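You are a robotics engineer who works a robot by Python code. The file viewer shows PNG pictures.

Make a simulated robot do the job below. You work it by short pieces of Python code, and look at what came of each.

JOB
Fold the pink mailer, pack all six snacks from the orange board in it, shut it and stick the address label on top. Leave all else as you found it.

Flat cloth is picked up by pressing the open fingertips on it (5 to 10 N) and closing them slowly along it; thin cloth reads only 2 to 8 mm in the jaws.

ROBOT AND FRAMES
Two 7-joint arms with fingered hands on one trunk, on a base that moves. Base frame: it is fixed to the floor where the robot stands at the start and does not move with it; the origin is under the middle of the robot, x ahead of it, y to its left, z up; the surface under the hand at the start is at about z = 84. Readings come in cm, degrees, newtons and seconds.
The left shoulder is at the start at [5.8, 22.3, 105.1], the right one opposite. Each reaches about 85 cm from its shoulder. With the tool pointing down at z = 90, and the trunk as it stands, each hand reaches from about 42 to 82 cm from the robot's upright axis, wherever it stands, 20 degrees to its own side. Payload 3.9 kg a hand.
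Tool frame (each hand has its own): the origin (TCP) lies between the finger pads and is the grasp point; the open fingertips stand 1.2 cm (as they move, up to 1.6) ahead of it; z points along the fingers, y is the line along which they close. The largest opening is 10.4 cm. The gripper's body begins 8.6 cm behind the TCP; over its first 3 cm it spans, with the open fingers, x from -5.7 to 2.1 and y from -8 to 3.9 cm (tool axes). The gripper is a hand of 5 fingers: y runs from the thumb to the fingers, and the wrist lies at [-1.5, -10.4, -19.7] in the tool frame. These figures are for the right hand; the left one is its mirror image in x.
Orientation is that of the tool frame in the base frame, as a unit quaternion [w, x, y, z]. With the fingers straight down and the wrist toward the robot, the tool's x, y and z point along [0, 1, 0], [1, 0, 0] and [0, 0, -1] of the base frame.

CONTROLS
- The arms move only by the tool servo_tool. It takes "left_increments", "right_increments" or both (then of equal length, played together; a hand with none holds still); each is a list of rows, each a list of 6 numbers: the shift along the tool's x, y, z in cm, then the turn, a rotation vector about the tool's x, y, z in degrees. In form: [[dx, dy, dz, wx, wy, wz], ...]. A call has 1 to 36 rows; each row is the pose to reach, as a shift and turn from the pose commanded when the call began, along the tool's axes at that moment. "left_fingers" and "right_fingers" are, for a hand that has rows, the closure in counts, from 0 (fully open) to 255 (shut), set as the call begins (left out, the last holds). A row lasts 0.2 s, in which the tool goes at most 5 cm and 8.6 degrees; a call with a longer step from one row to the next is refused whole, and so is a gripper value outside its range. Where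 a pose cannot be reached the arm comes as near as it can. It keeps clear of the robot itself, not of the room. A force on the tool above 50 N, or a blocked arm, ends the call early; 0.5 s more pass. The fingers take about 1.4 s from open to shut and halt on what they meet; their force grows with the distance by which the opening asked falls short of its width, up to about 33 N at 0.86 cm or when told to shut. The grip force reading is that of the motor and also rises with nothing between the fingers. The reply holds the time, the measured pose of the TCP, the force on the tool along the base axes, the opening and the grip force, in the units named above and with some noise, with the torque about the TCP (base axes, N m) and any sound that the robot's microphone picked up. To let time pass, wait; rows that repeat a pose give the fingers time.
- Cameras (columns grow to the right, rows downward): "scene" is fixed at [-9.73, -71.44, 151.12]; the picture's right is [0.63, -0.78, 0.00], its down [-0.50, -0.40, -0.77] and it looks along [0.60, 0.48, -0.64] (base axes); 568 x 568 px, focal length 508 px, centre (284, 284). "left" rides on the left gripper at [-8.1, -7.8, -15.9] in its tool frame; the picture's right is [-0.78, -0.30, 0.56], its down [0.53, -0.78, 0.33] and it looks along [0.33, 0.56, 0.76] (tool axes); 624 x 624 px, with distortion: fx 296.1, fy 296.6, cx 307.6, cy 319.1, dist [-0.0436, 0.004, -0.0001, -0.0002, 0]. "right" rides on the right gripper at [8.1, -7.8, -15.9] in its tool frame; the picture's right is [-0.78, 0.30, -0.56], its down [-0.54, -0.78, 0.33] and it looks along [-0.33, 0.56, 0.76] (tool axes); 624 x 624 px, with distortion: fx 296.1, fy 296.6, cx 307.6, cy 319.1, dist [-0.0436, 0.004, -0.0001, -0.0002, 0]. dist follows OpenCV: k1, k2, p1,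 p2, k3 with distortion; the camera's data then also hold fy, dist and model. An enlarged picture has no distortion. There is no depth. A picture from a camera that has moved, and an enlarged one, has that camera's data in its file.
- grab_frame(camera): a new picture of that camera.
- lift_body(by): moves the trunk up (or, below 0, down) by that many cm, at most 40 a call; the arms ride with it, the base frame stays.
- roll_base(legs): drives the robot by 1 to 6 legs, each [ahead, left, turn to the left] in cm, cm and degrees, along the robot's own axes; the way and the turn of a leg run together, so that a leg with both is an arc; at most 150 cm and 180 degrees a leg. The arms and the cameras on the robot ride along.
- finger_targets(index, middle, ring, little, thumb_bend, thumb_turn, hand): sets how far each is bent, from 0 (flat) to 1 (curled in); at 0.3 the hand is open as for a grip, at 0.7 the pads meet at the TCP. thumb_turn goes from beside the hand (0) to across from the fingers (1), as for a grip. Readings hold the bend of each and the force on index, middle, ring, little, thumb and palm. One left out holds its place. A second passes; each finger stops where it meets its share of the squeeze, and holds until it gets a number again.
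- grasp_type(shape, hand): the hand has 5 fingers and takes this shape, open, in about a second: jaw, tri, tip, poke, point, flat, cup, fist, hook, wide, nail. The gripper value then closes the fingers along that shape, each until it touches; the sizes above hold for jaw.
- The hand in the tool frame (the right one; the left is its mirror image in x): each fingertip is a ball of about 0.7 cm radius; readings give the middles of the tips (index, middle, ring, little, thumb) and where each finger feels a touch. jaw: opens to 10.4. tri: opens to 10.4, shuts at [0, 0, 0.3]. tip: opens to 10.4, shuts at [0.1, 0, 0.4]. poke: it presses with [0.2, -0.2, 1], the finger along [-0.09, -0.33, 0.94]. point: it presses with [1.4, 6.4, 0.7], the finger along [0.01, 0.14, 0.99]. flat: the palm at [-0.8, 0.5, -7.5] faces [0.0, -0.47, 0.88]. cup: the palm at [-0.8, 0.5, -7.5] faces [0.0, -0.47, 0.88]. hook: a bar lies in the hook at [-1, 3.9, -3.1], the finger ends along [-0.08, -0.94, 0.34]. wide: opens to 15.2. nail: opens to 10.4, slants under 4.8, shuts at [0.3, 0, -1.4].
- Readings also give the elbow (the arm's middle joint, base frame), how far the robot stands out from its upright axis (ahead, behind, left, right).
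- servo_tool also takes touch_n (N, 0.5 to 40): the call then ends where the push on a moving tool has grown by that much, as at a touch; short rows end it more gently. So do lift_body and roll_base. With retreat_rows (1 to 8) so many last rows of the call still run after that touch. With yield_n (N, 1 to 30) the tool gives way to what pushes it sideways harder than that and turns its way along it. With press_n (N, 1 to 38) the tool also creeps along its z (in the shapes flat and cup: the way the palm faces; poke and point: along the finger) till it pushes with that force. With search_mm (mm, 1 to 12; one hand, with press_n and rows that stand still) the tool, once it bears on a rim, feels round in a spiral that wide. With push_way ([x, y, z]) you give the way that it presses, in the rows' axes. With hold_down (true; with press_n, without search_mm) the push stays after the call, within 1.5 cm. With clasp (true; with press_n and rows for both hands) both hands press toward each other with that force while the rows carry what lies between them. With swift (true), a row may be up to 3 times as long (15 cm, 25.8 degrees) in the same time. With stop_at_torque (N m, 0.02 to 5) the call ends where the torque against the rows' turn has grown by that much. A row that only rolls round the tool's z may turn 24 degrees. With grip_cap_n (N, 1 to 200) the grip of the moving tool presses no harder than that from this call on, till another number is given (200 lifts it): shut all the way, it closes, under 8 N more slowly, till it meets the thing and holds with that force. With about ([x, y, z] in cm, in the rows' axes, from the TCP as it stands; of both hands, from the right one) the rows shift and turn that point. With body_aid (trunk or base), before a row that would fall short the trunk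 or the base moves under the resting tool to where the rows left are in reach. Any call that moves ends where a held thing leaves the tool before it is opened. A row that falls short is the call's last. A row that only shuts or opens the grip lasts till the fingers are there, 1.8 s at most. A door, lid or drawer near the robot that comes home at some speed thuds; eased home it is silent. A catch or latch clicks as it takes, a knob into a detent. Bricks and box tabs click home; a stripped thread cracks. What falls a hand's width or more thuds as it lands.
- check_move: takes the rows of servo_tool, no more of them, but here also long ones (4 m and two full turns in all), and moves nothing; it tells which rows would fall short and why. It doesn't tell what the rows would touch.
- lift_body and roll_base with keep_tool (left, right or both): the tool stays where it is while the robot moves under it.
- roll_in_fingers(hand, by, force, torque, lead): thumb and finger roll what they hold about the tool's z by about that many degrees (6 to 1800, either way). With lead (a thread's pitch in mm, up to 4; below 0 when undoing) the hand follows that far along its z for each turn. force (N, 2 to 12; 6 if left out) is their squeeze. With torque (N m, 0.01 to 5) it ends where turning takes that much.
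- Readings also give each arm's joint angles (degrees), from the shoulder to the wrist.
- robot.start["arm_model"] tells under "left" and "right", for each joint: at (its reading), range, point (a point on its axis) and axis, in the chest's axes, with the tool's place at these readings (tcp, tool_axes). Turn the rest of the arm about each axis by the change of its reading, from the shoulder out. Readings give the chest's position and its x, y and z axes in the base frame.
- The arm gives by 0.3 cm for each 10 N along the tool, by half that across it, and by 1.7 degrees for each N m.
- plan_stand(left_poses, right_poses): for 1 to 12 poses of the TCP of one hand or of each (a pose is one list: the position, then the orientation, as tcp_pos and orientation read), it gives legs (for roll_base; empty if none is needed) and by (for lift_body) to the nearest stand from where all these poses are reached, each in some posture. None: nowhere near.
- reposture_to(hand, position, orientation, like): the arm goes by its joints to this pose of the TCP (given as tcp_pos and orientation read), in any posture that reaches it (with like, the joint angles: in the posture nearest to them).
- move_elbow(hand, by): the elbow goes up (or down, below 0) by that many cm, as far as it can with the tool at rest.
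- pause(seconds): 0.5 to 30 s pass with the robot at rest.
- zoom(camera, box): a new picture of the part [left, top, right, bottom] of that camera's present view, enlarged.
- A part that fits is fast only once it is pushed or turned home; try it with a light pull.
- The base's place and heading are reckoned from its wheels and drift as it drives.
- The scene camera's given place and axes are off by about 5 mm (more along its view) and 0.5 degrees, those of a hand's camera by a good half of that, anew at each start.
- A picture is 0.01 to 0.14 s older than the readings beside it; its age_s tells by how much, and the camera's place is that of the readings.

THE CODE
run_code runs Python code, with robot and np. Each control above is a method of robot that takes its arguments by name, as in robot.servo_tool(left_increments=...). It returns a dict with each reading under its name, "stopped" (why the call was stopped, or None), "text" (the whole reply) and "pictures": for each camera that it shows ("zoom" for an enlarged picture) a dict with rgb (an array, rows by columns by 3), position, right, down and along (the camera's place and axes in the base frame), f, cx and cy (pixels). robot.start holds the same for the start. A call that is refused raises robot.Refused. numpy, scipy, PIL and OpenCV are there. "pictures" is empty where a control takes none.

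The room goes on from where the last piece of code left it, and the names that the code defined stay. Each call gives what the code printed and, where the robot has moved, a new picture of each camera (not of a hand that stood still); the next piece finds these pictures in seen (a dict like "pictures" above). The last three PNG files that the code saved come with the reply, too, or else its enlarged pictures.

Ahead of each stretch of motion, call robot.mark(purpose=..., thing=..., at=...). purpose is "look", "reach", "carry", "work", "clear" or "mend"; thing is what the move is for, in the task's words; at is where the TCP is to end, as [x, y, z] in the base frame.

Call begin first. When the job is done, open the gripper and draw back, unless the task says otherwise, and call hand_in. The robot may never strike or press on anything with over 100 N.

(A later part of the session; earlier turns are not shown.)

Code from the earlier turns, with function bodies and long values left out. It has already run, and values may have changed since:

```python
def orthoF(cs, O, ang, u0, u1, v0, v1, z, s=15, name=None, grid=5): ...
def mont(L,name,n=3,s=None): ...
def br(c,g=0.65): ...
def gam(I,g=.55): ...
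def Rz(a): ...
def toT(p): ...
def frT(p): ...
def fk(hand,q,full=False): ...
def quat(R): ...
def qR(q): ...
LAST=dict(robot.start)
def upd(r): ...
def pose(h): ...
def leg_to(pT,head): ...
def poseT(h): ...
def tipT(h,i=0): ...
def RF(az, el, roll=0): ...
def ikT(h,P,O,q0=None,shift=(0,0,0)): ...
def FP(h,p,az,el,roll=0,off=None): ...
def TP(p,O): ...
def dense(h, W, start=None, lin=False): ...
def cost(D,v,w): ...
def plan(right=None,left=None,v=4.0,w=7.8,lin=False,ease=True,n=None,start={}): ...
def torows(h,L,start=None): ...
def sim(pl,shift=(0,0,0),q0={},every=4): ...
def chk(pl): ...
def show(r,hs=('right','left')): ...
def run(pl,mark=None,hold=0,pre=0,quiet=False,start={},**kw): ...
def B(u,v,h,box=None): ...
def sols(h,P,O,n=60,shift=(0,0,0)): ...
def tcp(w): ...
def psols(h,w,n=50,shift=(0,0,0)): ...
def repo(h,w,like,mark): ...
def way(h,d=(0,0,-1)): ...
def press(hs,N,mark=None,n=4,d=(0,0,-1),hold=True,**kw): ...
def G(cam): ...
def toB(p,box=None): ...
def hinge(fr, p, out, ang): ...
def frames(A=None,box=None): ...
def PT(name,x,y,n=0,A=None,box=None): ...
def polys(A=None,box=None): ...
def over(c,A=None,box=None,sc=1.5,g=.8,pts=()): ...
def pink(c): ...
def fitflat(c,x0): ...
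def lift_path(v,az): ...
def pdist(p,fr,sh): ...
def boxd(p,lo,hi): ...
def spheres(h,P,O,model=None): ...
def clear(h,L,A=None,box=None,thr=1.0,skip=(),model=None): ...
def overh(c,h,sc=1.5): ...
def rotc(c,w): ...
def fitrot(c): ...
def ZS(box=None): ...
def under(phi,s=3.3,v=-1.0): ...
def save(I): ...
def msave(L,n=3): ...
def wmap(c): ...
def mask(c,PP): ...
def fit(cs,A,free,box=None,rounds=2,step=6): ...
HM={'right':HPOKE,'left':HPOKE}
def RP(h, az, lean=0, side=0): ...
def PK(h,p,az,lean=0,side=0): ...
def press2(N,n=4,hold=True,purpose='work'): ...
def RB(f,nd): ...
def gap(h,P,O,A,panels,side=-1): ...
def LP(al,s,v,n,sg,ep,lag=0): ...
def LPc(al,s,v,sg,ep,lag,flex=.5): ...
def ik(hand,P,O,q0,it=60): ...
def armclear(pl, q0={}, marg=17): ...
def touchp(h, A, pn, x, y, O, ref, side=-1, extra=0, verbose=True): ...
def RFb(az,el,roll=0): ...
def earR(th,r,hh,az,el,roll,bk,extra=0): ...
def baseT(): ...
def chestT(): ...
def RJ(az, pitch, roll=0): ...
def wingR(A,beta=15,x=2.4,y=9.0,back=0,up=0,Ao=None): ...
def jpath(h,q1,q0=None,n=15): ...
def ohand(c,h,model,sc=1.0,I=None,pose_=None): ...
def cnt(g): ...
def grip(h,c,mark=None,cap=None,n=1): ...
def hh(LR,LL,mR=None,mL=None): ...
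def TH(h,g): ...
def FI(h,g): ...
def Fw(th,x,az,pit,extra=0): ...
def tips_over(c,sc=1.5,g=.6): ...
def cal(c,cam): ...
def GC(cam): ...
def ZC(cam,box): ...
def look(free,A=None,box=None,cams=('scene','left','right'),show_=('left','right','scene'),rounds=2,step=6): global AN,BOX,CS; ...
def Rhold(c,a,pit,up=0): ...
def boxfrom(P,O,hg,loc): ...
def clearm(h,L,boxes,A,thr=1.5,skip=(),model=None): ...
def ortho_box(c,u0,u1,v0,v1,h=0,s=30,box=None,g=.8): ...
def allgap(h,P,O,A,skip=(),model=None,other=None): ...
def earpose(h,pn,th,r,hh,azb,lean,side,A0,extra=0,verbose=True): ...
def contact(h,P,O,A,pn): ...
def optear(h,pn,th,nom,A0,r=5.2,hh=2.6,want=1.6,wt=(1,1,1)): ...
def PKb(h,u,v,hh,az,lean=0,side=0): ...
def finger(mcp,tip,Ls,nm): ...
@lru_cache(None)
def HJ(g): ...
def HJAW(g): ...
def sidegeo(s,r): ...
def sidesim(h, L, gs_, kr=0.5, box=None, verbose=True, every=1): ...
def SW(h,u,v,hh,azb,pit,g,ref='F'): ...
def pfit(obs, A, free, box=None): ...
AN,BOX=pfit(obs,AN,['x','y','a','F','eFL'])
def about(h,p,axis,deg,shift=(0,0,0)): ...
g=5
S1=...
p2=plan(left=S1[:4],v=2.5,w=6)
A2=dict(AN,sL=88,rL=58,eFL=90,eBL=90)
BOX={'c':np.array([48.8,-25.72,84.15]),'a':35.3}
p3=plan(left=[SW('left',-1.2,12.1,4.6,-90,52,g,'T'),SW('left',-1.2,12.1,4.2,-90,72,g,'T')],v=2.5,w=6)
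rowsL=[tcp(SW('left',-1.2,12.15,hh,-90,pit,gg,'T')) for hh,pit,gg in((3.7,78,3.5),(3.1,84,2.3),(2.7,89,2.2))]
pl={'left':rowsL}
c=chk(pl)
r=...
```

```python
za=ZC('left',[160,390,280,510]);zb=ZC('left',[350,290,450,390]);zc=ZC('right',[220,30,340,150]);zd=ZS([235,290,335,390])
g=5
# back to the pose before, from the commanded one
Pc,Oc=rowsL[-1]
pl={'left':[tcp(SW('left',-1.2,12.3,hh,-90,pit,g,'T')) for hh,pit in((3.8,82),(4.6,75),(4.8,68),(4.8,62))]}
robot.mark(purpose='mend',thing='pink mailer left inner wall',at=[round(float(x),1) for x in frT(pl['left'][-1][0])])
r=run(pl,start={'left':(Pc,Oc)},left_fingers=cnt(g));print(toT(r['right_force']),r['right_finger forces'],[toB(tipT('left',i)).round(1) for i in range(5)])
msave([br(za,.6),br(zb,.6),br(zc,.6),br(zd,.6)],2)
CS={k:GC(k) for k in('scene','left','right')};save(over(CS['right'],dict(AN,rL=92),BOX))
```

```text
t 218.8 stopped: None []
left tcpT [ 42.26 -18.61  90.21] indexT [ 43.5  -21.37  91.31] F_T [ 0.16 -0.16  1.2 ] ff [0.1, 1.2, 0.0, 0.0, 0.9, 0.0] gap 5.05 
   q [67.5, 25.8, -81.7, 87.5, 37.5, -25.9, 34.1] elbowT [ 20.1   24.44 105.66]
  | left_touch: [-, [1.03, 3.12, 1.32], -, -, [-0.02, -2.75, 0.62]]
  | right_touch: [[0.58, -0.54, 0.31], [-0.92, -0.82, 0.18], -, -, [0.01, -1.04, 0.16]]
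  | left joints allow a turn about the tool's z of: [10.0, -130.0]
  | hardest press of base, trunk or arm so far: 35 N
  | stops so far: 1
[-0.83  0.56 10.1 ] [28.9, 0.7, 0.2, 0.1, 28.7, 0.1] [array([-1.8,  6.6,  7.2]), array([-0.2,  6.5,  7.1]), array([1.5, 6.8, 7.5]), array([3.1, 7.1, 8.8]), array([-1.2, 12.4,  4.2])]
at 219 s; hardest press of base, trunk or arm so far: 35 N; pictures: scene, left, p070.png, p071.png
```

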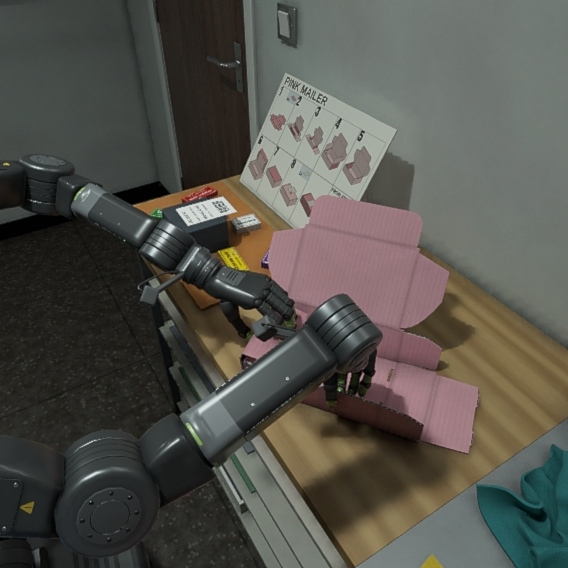

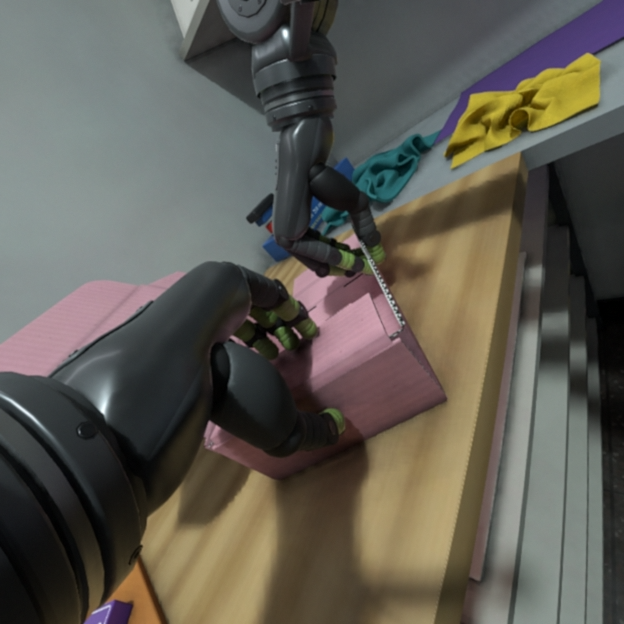

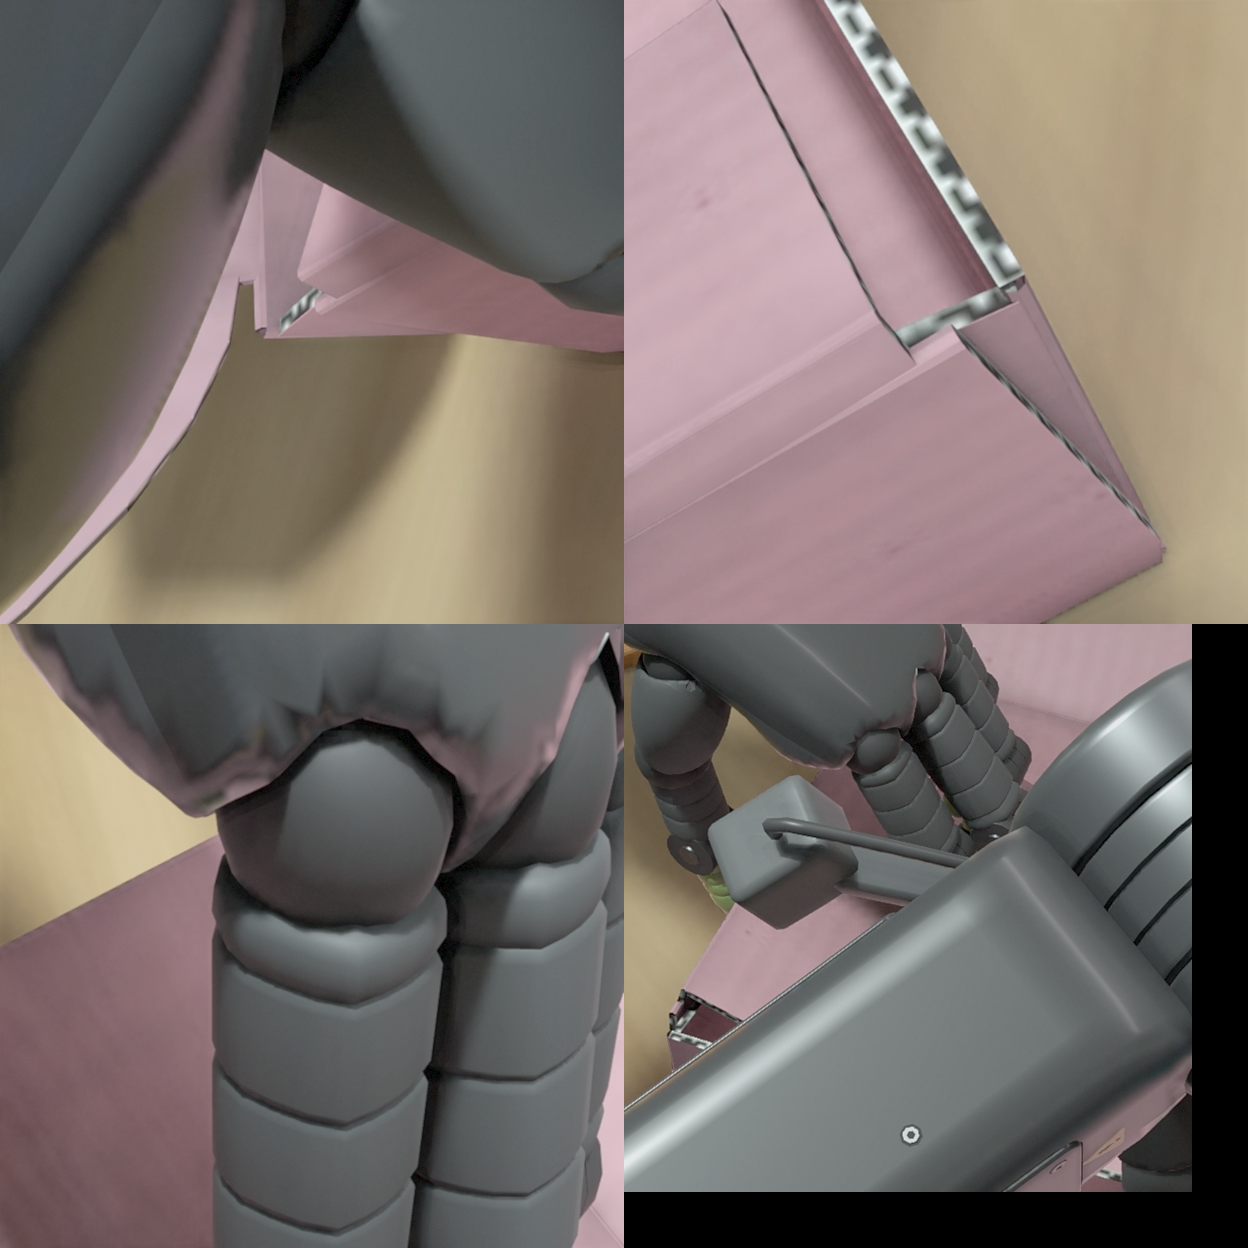

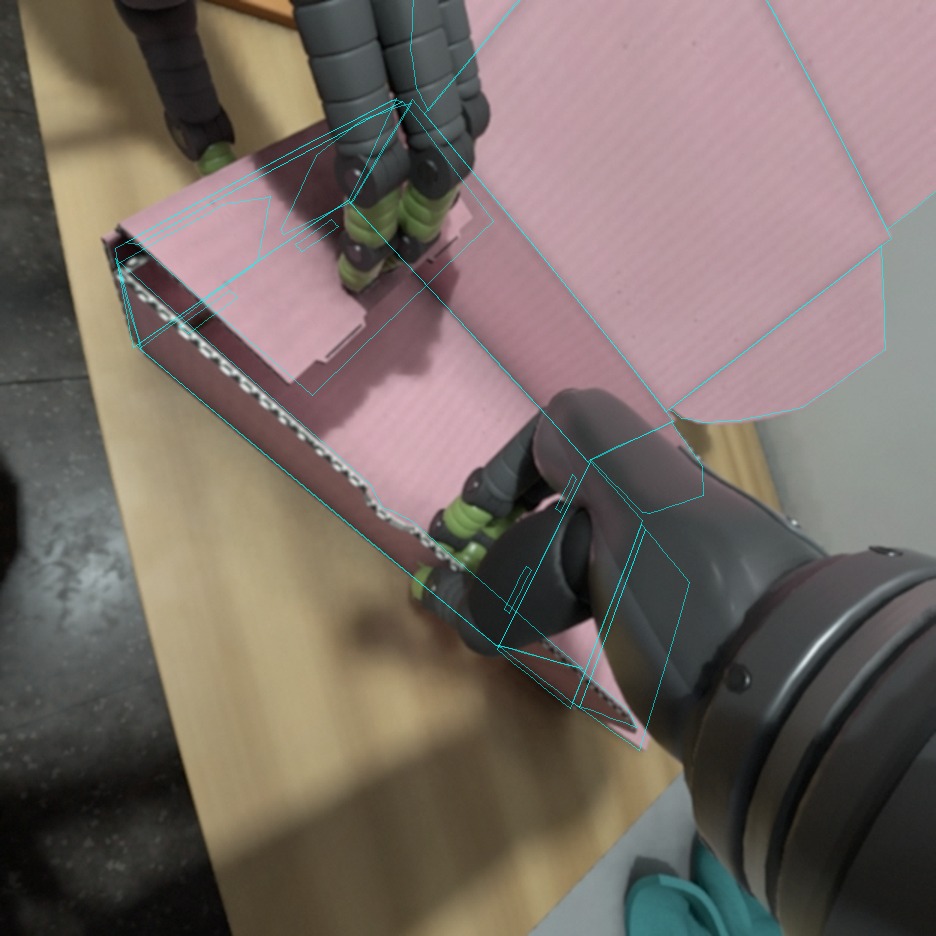

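```python
HM['left']=HJAW(5)
IT=np.array([-.6,3.12,.35])
def lidpush(bk,lid,x,y,az,pit,extra=0,wL=0):
    A=dict(AN,Bk=bk,lid=lid,wL=wL,sL=55,rL=55);O=RJ(az+BOX['a'],pit);p=PT('lid',x,y,0,A);nn=frames(A)['lid'][3]
    gp=gap('left',p-O@IT,O,A,('lid','wL'),-1);gm=min(gp.values());w=(p+nn*(gm[0]-extra),O,IT)
    print(bk,lid,gp,'tip',toB(w[0]).round(1),'other %.1f %s'%allgap('left',*tcp(w),A,skip=('lid','wL')));return w
print(frames(AN)['lid'][2])
W=[lidpush(77,-26,8.5,12.2,-85,50,.7),lidpush(88,-17,8.5,12.0,-88,50,wL=8),lidpush(92,6,8.5,11.8,-92,50,wL=14)]
out=[SW('left',-1,15.5,6.3,-90,55,5,'T'),SW('left',4,22,9,-88,50,5,'T'),SW('left',14.5,23.5,8.5,-85,50,5,'T')]
pA=plan(left=out+[W[0]],v=3.8);pB=plan(left=W[1:],v=2.2,start={'left':tcp(W[0])})
Ao=dict(AN,sL=55,rL=55,eFL=80,eBL=82)
clear('left',pA['left'][2:],Ao,thr=1.5);clear('left',pB['left'],Ao,thr=1.5,skip=('lid','wL','flap'));pl={'left':pA['left']+pB['left']};c=chk(pl);armclear(pl);hh([poseT('right')],pl['left'],HJAW(0))
clear('right',[poseT('right')],dict(AN,Bk=92,lid=10),thr=5,model=HJAW(0),skip=('F','floor','eFR','sR','rL'))
```

```text
[-0.58  0.82  0.  ]
77 -26 {'wL': (-4.06, 'iprox')} tip [17.6 12.2  9.8] other 2.6 J6/disp
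88 -17 {'wL': (-1.91, 'ipip')} tip [11.9 12.  13.8] other 2.6 mpip/flap
92 6 {'wL': (-0.43, 'itip')} tip [ 6.1 11.8 14.9] other 2.4 itip/rL
left clear<1.5: {'itip/rL': (-0.3, 0), 'mtip/rL': (-0.3, 0), 'rtip/rL': (-0.0, 0), 'ipip/wL': (0.5, 6), 'imid/wL': (0.6, 6), 'iprox/wL': (0.7, 7), 'mdip/rL': (0.8, 0), 'imcp/wL': (0.9, 8), 'idip/rL': (1.0, 0), 'idip/wL': (1.2, 6), 'rdip/rL': (1.3, 0), 'ltip/rL': (1.4, 0), 'mdip/wL': (1.5, 5)}
left clear<1.5: {}
19 rows: every row is in reach
left arm gap (2.9, 'disp', 10, np.float64(1.0)) elbow z [104, 103, 103, 104, 105, 107, 109, 111, 112, 112, 111, 112, 112, 112, 112, 112, 112, 111, 111] q [ 78.  41. -92.  90.  41.  -3.  39.] err 0.0
hand-hand gap (8.1, 'imcp', 'mdip', 0)
right clear<5: {'itip/table': (2.8, 0), 'mtip/table': (2.8, 0), 'mdip/table': (3.0, 0), 'ttip/table': (3.1, 0), 'rtip/table': (3.2, 0), 'rdip/table': (3.7, 0), 'idip/table': (3.9, 0), 'mmid/table': (4.0, 0), 'td/table': (4.2, 0), 'ltip/table': (4.4, 0), 'rmid/table': (4.7, 0), 'imid/table': (4.8, 0), 'mpip/table': (4.9, 0)}
at 219 s; hardest press of base, trunk or arm so far: 35 N; pictures: scene
```

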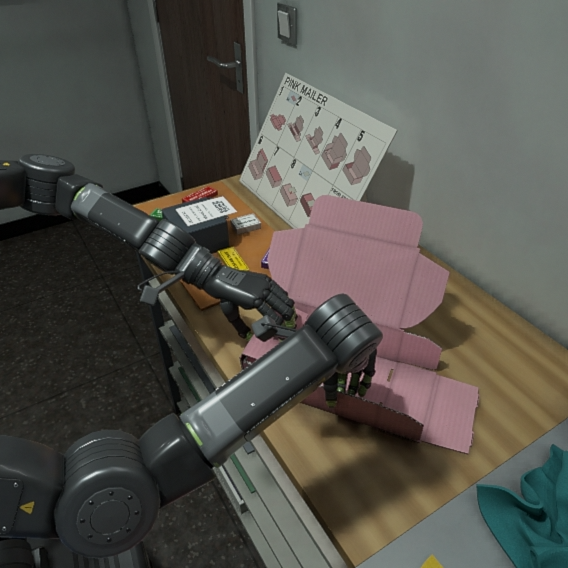

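```python
robot.mark(purpose='mend',thing='pink mailer back wall',at=[round(float(x),1) for x in frT(pB['left'][-1][0])])
back=[(B(9.5,13.5,14.6),RJ(-90+BOX['a'],50),IT),(B(11.5,19,14),RJ(-90+BOX['a'],48),IT)]
pC=plan(left=back,v=2.6,start={'left':pB['left'][-1]})
pl={'left':pA['left']+pB['left']+[pB['left'][-1]]*2+pC['left']};c=chk(pl)
if 'every row' in c['text']:
    r=run(pl);print(toT(r['right_force']),r['right_finger forces'])
    look(['Bk','lid','wL','sL','rL'],dict(AN,Bk=87,lid=-8,wL=5,sL=55,rL=65,eFL=80,eBL=82),show_=('left','right','scene'),rounds=3,step=8)
```

```text
27 rows: every row is in reach
t 225.4 stopped: None []
left tcpT [46.14 -1.04 96.17] indexT [47.18 -3.5  97.97] F_T [-0.32  0.31  0.  ] ff [0.0, 0.0, 0.0, 0.0, 0.0, 0.0] gap 5.02 
   q [79.5, 52.3, -97.4, 92.4, 41.8, 7.2, 38.4] elbowT [ 15.55  37.5  113.58]
  | right_touch: [[0.61, -0.59, 0.3], [-0.88, -0.89, 0.17], -, -, [0.07, -1.1, 0.05]]
  | left joints allow a turn about the tool's z of: [280.0, -140.0]
  | hardest press of base, trunk or arm so far: 35 N
  | stops so far: 1
[-0.66 -0.86 11.1 ] [26.5, 1.8, 0.3, 0.1, 29.0, 0.0]
{'Bk': np.float64(88.3), 'lid': np.float64(-10.0), 'wL': np.float64(24.9), 'sL': np.float64(44.0), 'rL': np.float64(70.8)} [ 48.8  -25.72  84.15] 35.3
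at 225 s; hardest press of base, trunk or arm so far: 35 N; pictures: scene, left, p072.png, p073.png, p074.png
```

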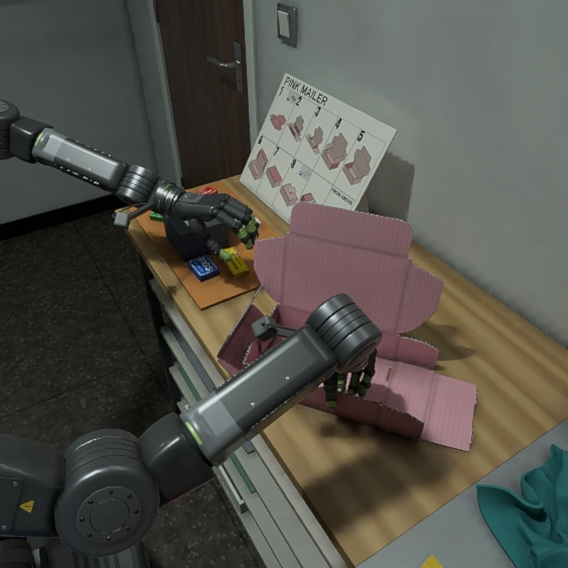

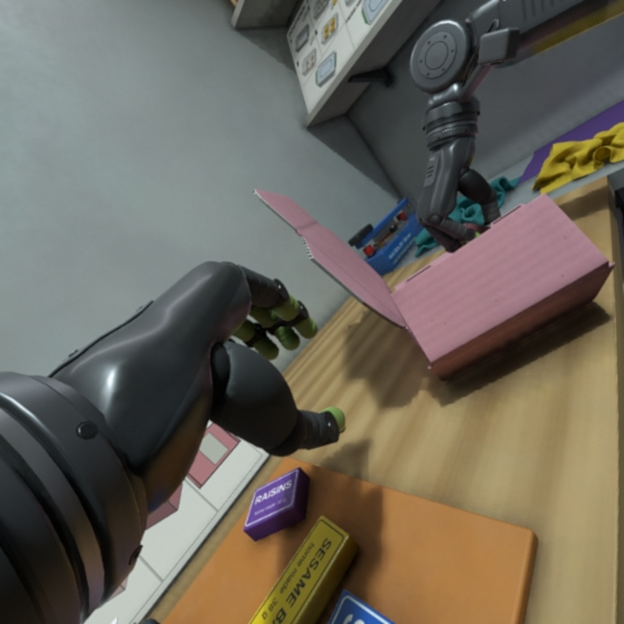

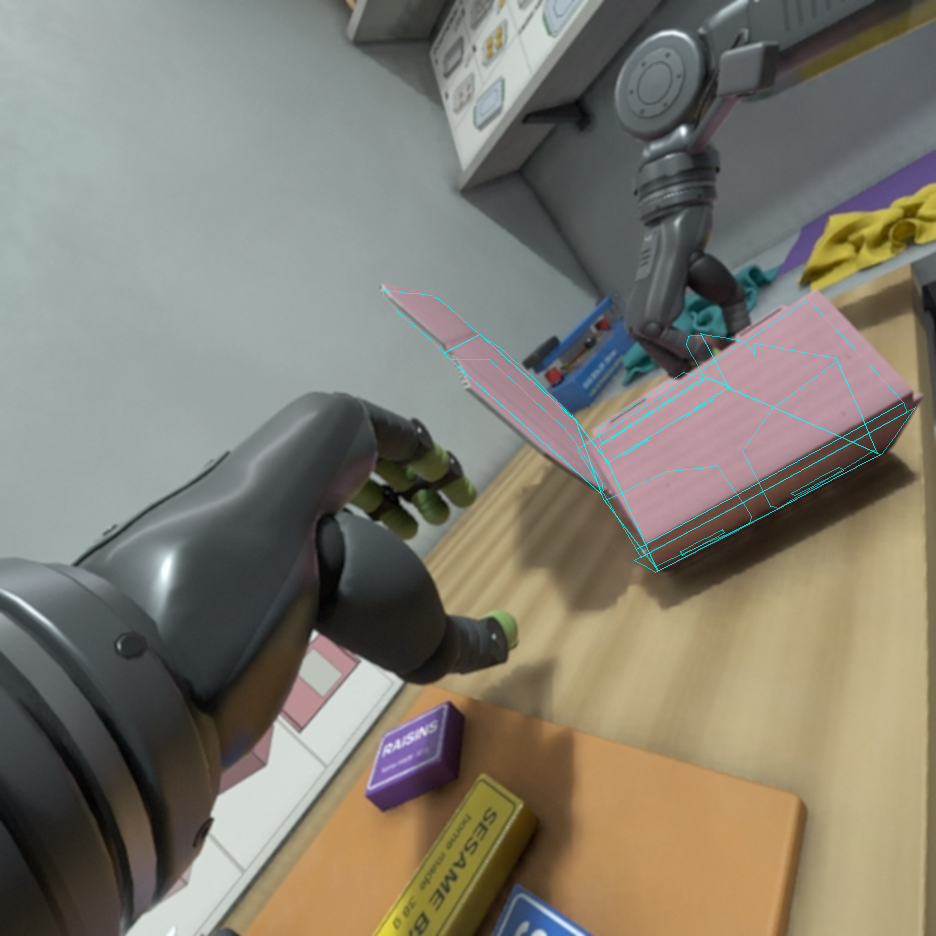

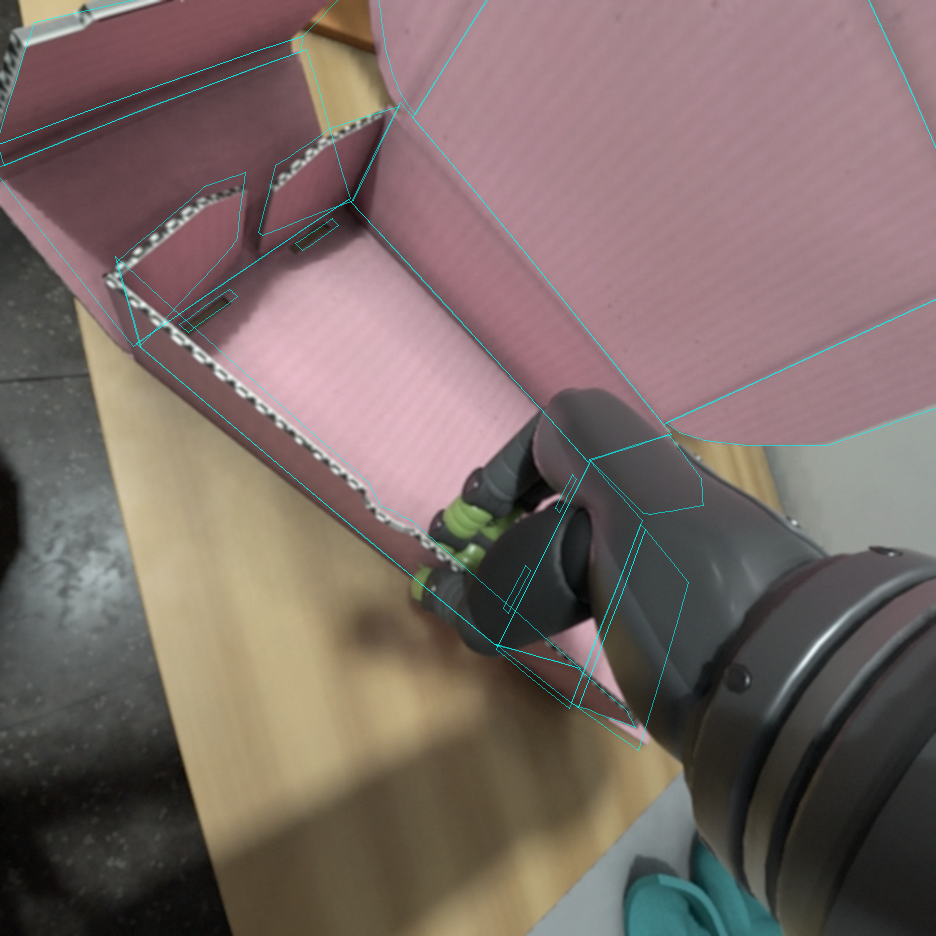

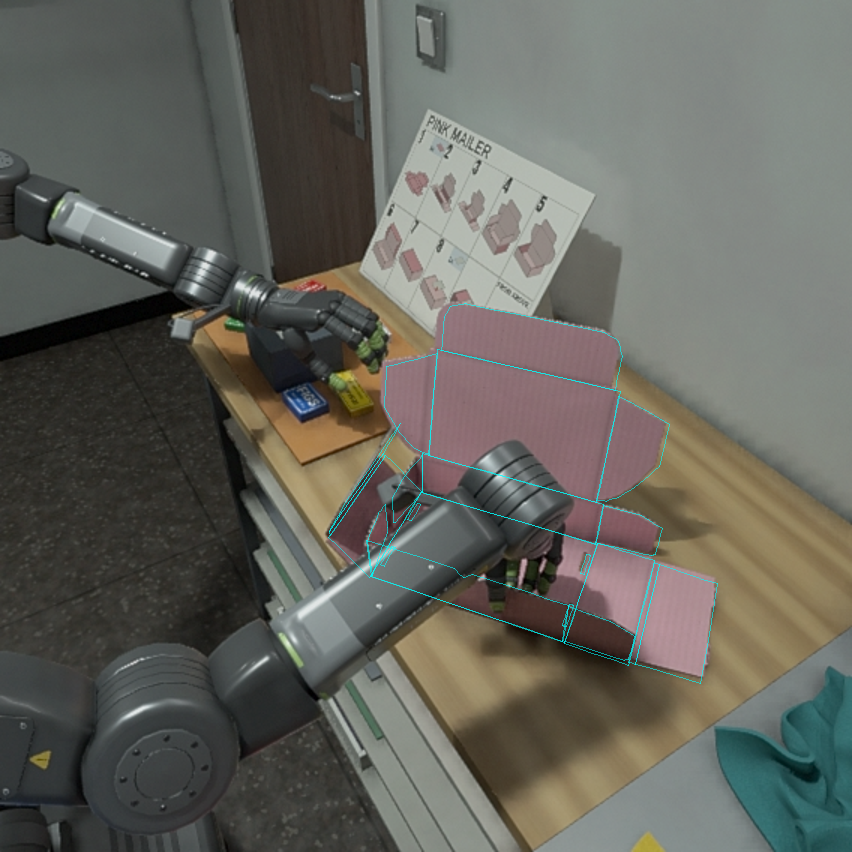

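```python
cr=CS['right']
obs=[(cr,(110,278),'F',6.45,-10.9),(cr,(135,352),'floor',-7.1,11.1),(cr,(312,240),'floor',3.75,10.52),(cr,(390,110),'Bk',6.4,10.9),(cr,(242,188),'eFL',6.65,4.7),(cr,(276,188),'eBL',6.65,-4.7),(cr,(648,742),'rR',6.3,-6.55*(1 if toB(PT('rR',6,-6,0,AN))[0]<0 else -1))]
AN,BOX=pfit(obs,AN,['x','y','a','F','Bk','eFL','eBL'])
look(['x','y','a','Bk','lid','wL','sL','rL'],show_=('right','left'),rounds=3,step=4)
save(ortho_box(CS['right'],-9,9,2,16,s=40))
```

```text
{'F': np.float64(85.9), 'Bk': np.float64(90.1), 'eFL': np.float64(82.1), 'eBL': np.float64(86.0)} [ 48.8  -25.92  84.15] 37.2 res [-0.  -0.1  0.2  3.8  0.6 -0.8  0.4 -2.6  1.4 -1.8 -0.6  0.5 -2.3  0.6]
{'Bk': np.float64(88.5), 'lid': np.float64(-10.5), 'wL': np.float64(27.1), 'sL': np.float64(44.9), 'rL': np.float64(70.1)} [ 48.74 -25.84  84.15] 37.0
at 225 s; hardest press of base, trunk or arm so far: 35 N; pictures: p075.png, p076.png, p077.png
```

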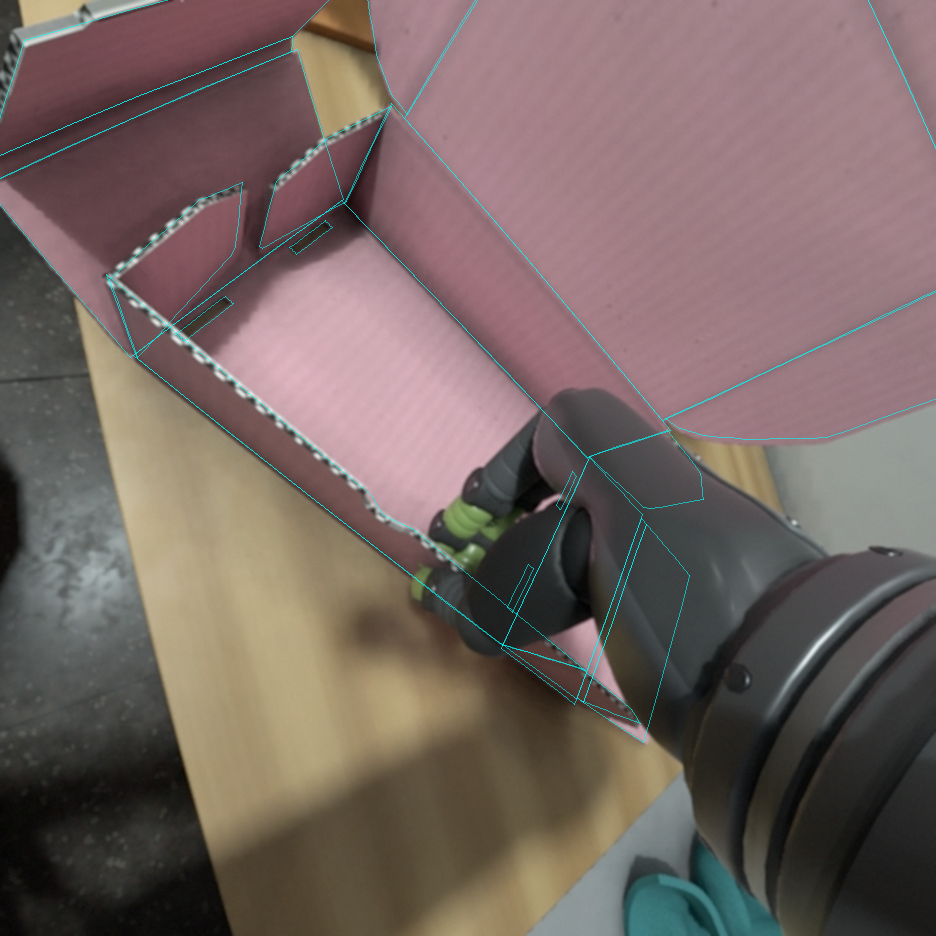

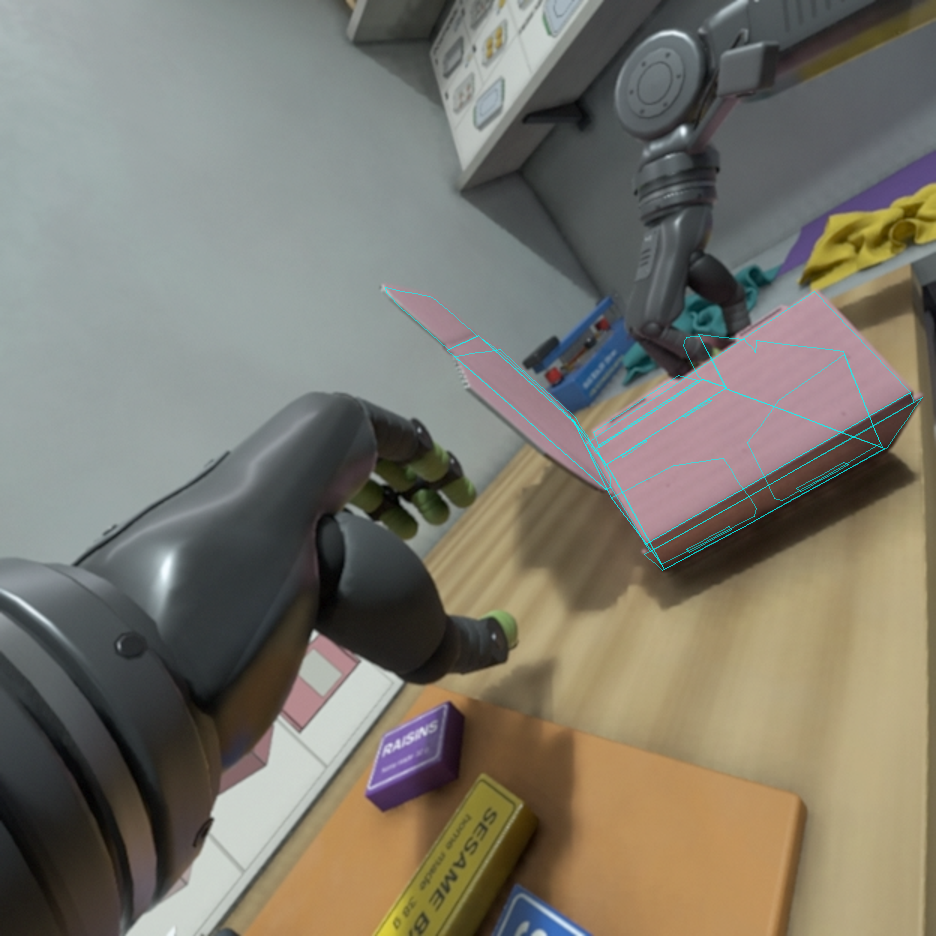

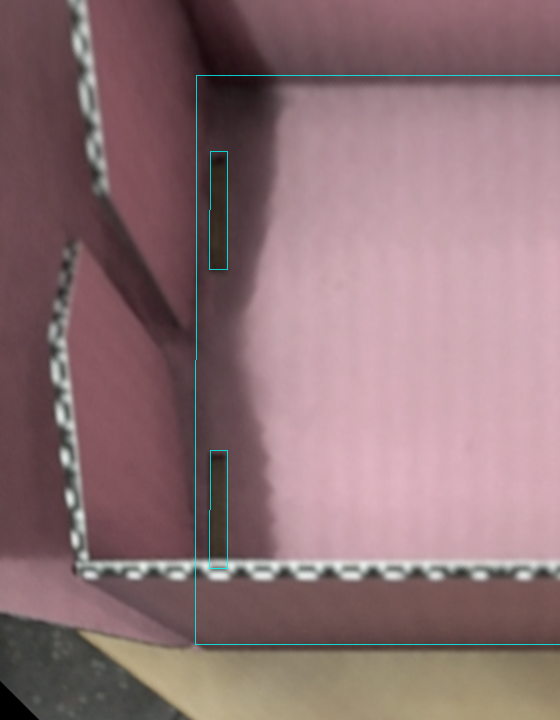

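```python
uL=-1.5
Wp=[SW('left',4,21,12,-90,40,g),SW('left',-.3,17.6,8.9,-90,28,g),SW('left',uL,12.2,4.6,-90,33,g,'T'),SW('left',uL,12.1,4.6,-90,52,g,'T'),SW('left',uL,12.1,4.2,-90,73,g,'T')]
pl=plan(left=Wp,v=3,w=6.5);c=chk(pl);armclear(pl);clear('left',pl['left'],AN,thr=1.5,skip=('sL','rL','eFL','eBL'))
if 'every row' in c['text']:
    r=run(pl,('work','pink mailer left side wall'));print(toT(r['right_force']),r['right_finger forces'],[toB(tipT('left',i)).round(1) for i in range(5)])
    look(['sL','rL','Bk'],dict(AN,sL=90,rL=108,eFL=90,eBL=90),show_=('right',))
```

```text
17 rows: every row is in reach
left arm gap (5.4, 'table', 8, np.float64(1.0)) elbow z [111, 107, 102, 98, 94, 92, 90, 90, 91, 92, 94, 95, 97, 99, 101, 102, 103] q [ 63.  18. -70.  83.  46. -44.  19.] err 0.0
left clear<1.5: {}
t 229.3 stopped: None []
left tcpT [ 41.95 -19.49  89.99] indexT [ 43.38 -22.33  90.52] F_T [-2.91  2.91  3.4 ] ff [0.0, 0.9, 0.1, 0.0, 4.1, 0.1] gap 5.03 
   q [65.1, 19.2, -72.4, 83.4, 46.3, -42.9, 21.6] elbowT [ 20.54  20.89 104.29]
  | left_touch: [-, [1.34, 3.14, 1.15], -, -, [0.07, -2.85, 0.48]]
  | right_touch: [[0.58, -0.6, 0.3], [-0.85, -0.83, 0.19], [-2.55, -1.19, -0.12], -, [0.0, -1.09, 0.05]]
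  | left joints allow a turn about the tool's z of: [90.0, -120.0]
  | hardest press of base, trunk or arm so far: 35 N
  | stops so far: 1
[-0.25 -0.51 10.5 ] [26.9, 2.7, 0.5, 0.1, 29.8, 0.0] [array([-2.2,  6. ,  6.4]), array([-0.5,  6. ,  6.4]), array([1.2, 6.1, 6.8]), array([2.7, 6.3, 8. ]), array([-1.6, 12.4,  4.6])]
{'sL': np.float64(88.9), 'rL': np.float64(116.9), 'Bk': np.float64(89.1)} [ 48.74 -25.84  84.15] 37.0
at 229 s; hardest press of base, trunk or arm so far: 35 N; pictures: scene, left, p078.png
```

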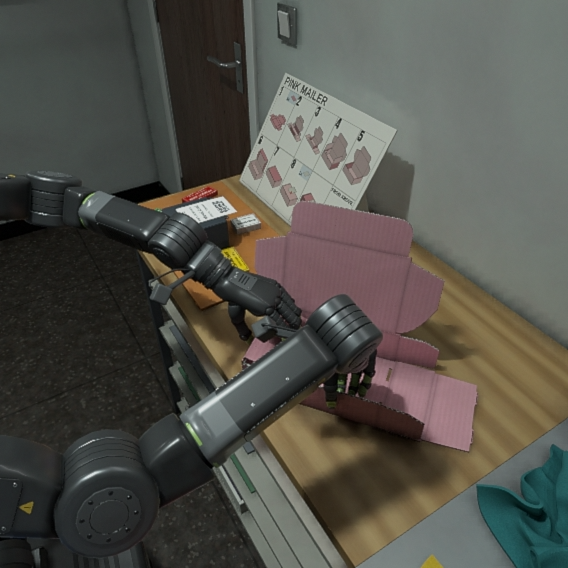

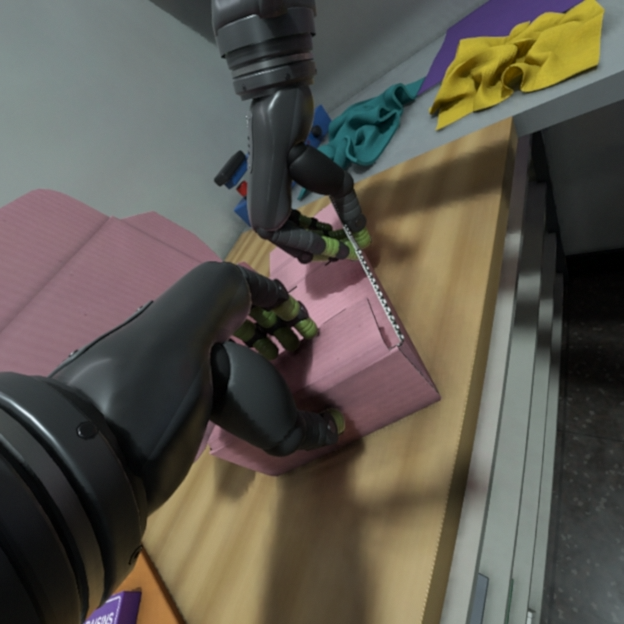

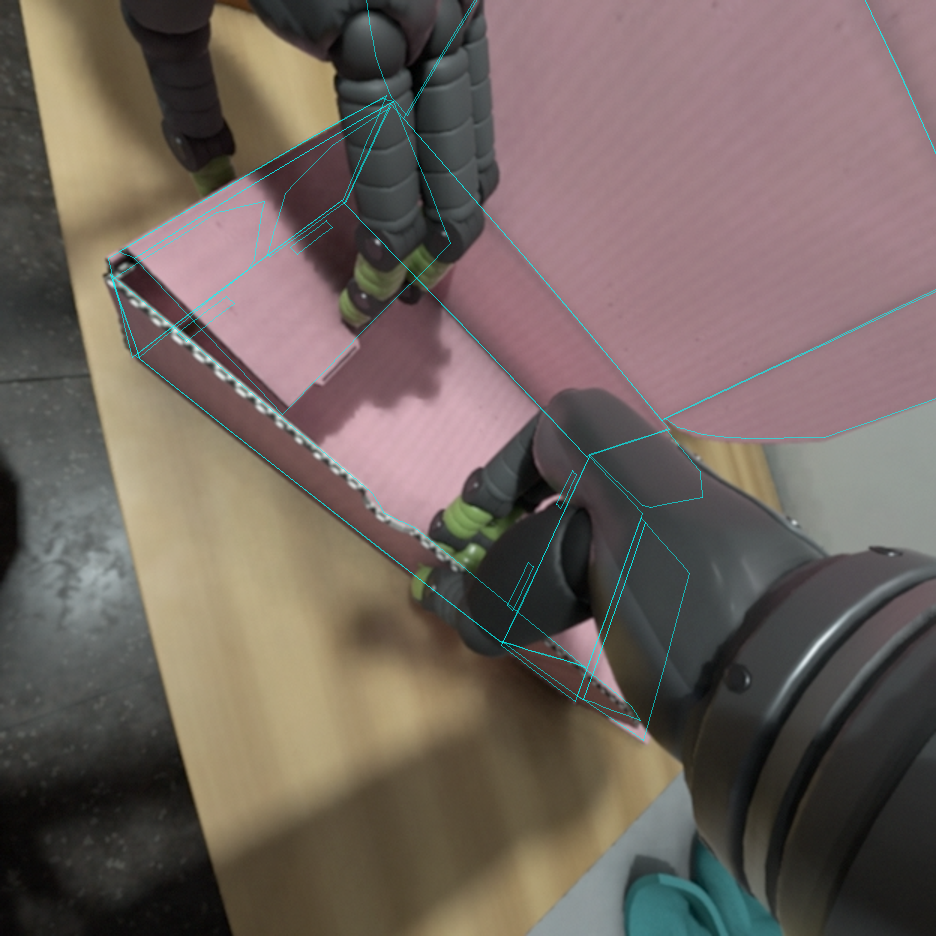

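```python
pl=plan(left=[SW('left',uL,12.3,3.6,-90,82,g,'T'),SW('left',uL,12.3,2.8,-90,89,g,'T')],n=4,ease=False)
r=run(pl,('work','pink mailer left inner wall'),touch_n=12);print(toT(r['right_force']),r['right_finger forces'],[toB(tipT('left',i)).round(1) for i in range(5)])
AN.update(rL=138);CS={k:GC(k) for k in('scene','left','right')};save(over(CS['right'],AN,BOX))
```

```text
t 231.0 stopped: None []
left tcpT [ 42.38 -19.6   87.11] indexT [ 43.82 -22.54  86.86] F_T [-1.   2.3  2.3] ff [0.4, 0.2, 0.7, 0.0, 4.9, 0.1] gap 5.13 
   q [70.9, 10.8, -75.6, 68.9, 59.4, -54.4, 12.4] elbowT [ 21.76  16.32 107.02]
  | left_touch: [[-0.71, 2.68, -0.11], -, [2.72, 2.67, -0.07], -, [-0.01, -2.79, 0.29]]
  | right_touch: [[0.61, -0.54, 0.34], [-0.9, -0.84, 0.2], [-2.6, -1.02, -0.07], -, [0.01, -1.11, 0.05]]
  | left joints allow a turn about the tool's z of: [50.0, -100.0]
  | hardest press of base, trunk or arm so far: 35 N
  | stops so far: 1
[-1.64 -0.78 10.3 ] [26.6, 2.2, 0.8, 0.0, 29.7, 0.0] [array([-1.9,  5.6,  2.7]), array([-0.1,  5.6,  2.8]), array([1.5, 5.6, 3. ]), array([3. , 5.4, 4.3]), array([-1.3, 12.1,  2.6])]
at 231 s; hardest press of base, trunk or arm so far: 35 N; pictures: scene, left, p079.png
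```

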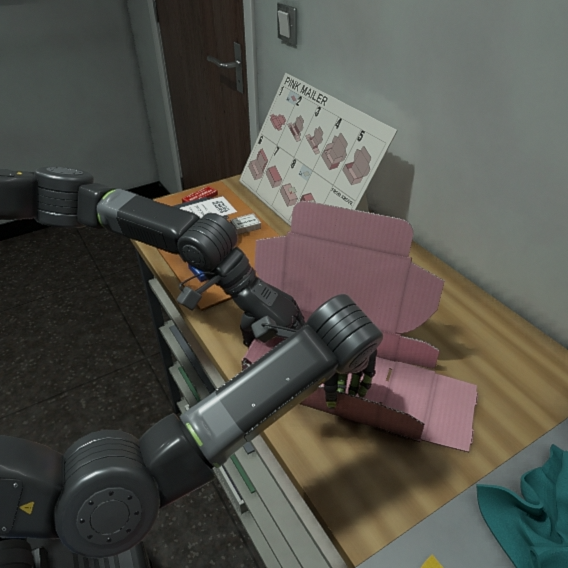

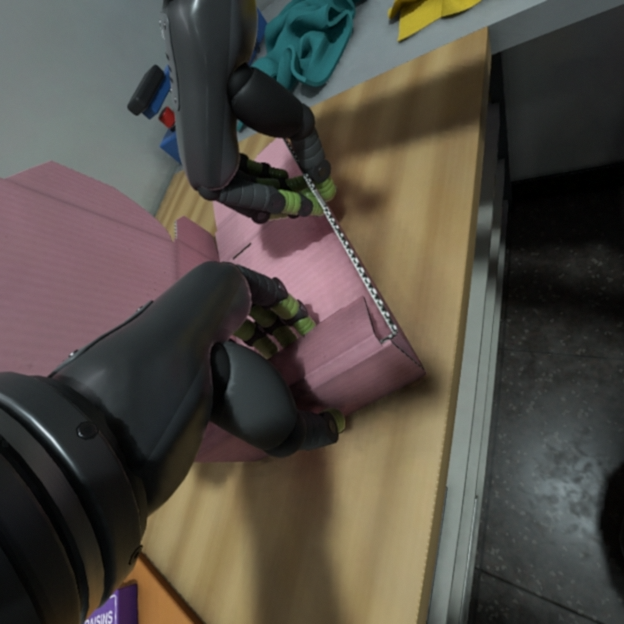

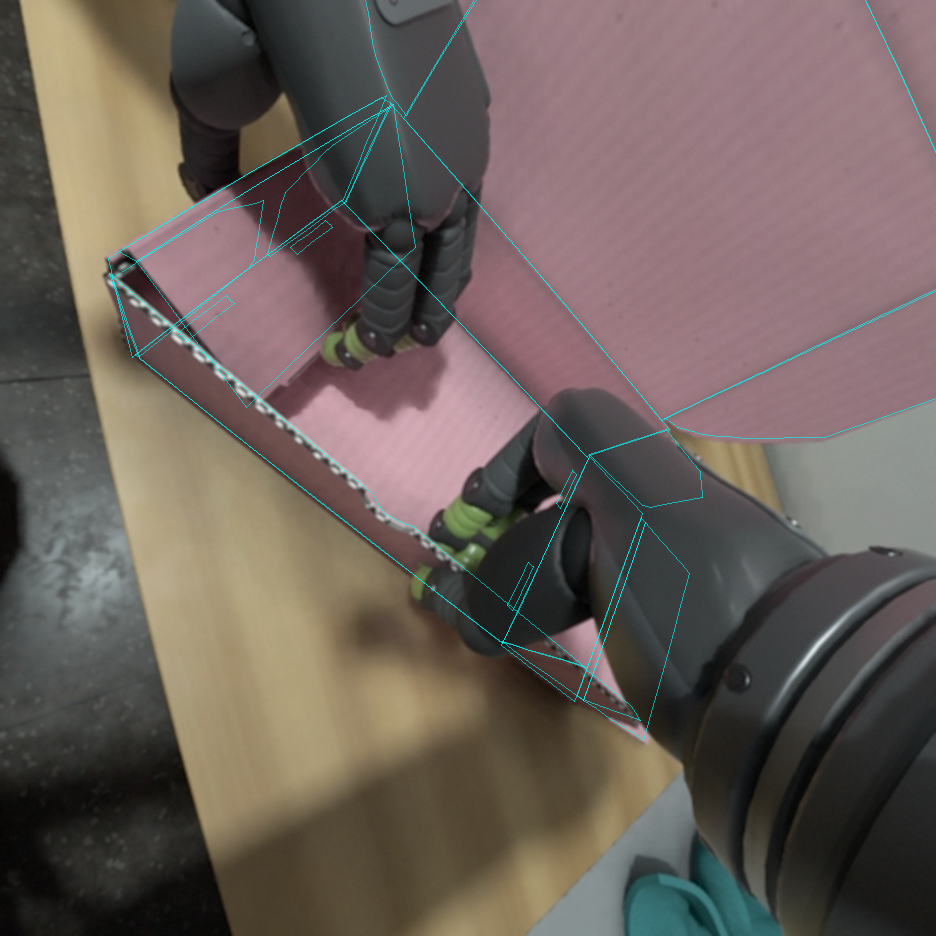

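```python
za=ZC('right',[160,180,280,300]);zb=ZC('left',[240,260,400,420])
save(tips_over(za));save(tips_over(zb))
P,O=poseT('left');print([toB(P+O@np.array(t)).round(2) for t in([-0.71,2.68,-0.11],[2.72,2.67,-0.07],[-0.01,-2.79,0.29])],[toB(tipT('left',i)).round(2) for i in range(5)],LAST['left_fingertips'])
```

```text
[array([-2.04,  6.13,  3.11]), array([1.39, 6.14, 3.07]), array([-1.33, 11.6 ,  2.63])] [array([-1.95,  5.6 ,  2.71]), array([-0.1 ,  5.59,  2.77]), array([1.48, 5.58, 2.99]), array([2.96, 5.41, 4.27]), array([-1.27, 12.07,  2.6 ])] [[-0.62, 3.21, 0.3], [1.23, 3.22, 0.24], [2.81, 3.23, 0.02], [4.29, 3.41, -1.26], [0.04, -3.26, 0.31]]
at 231 s; hardest press of base, trunk or arm so far: 35 N; pictures: p080.png, p081.png
```

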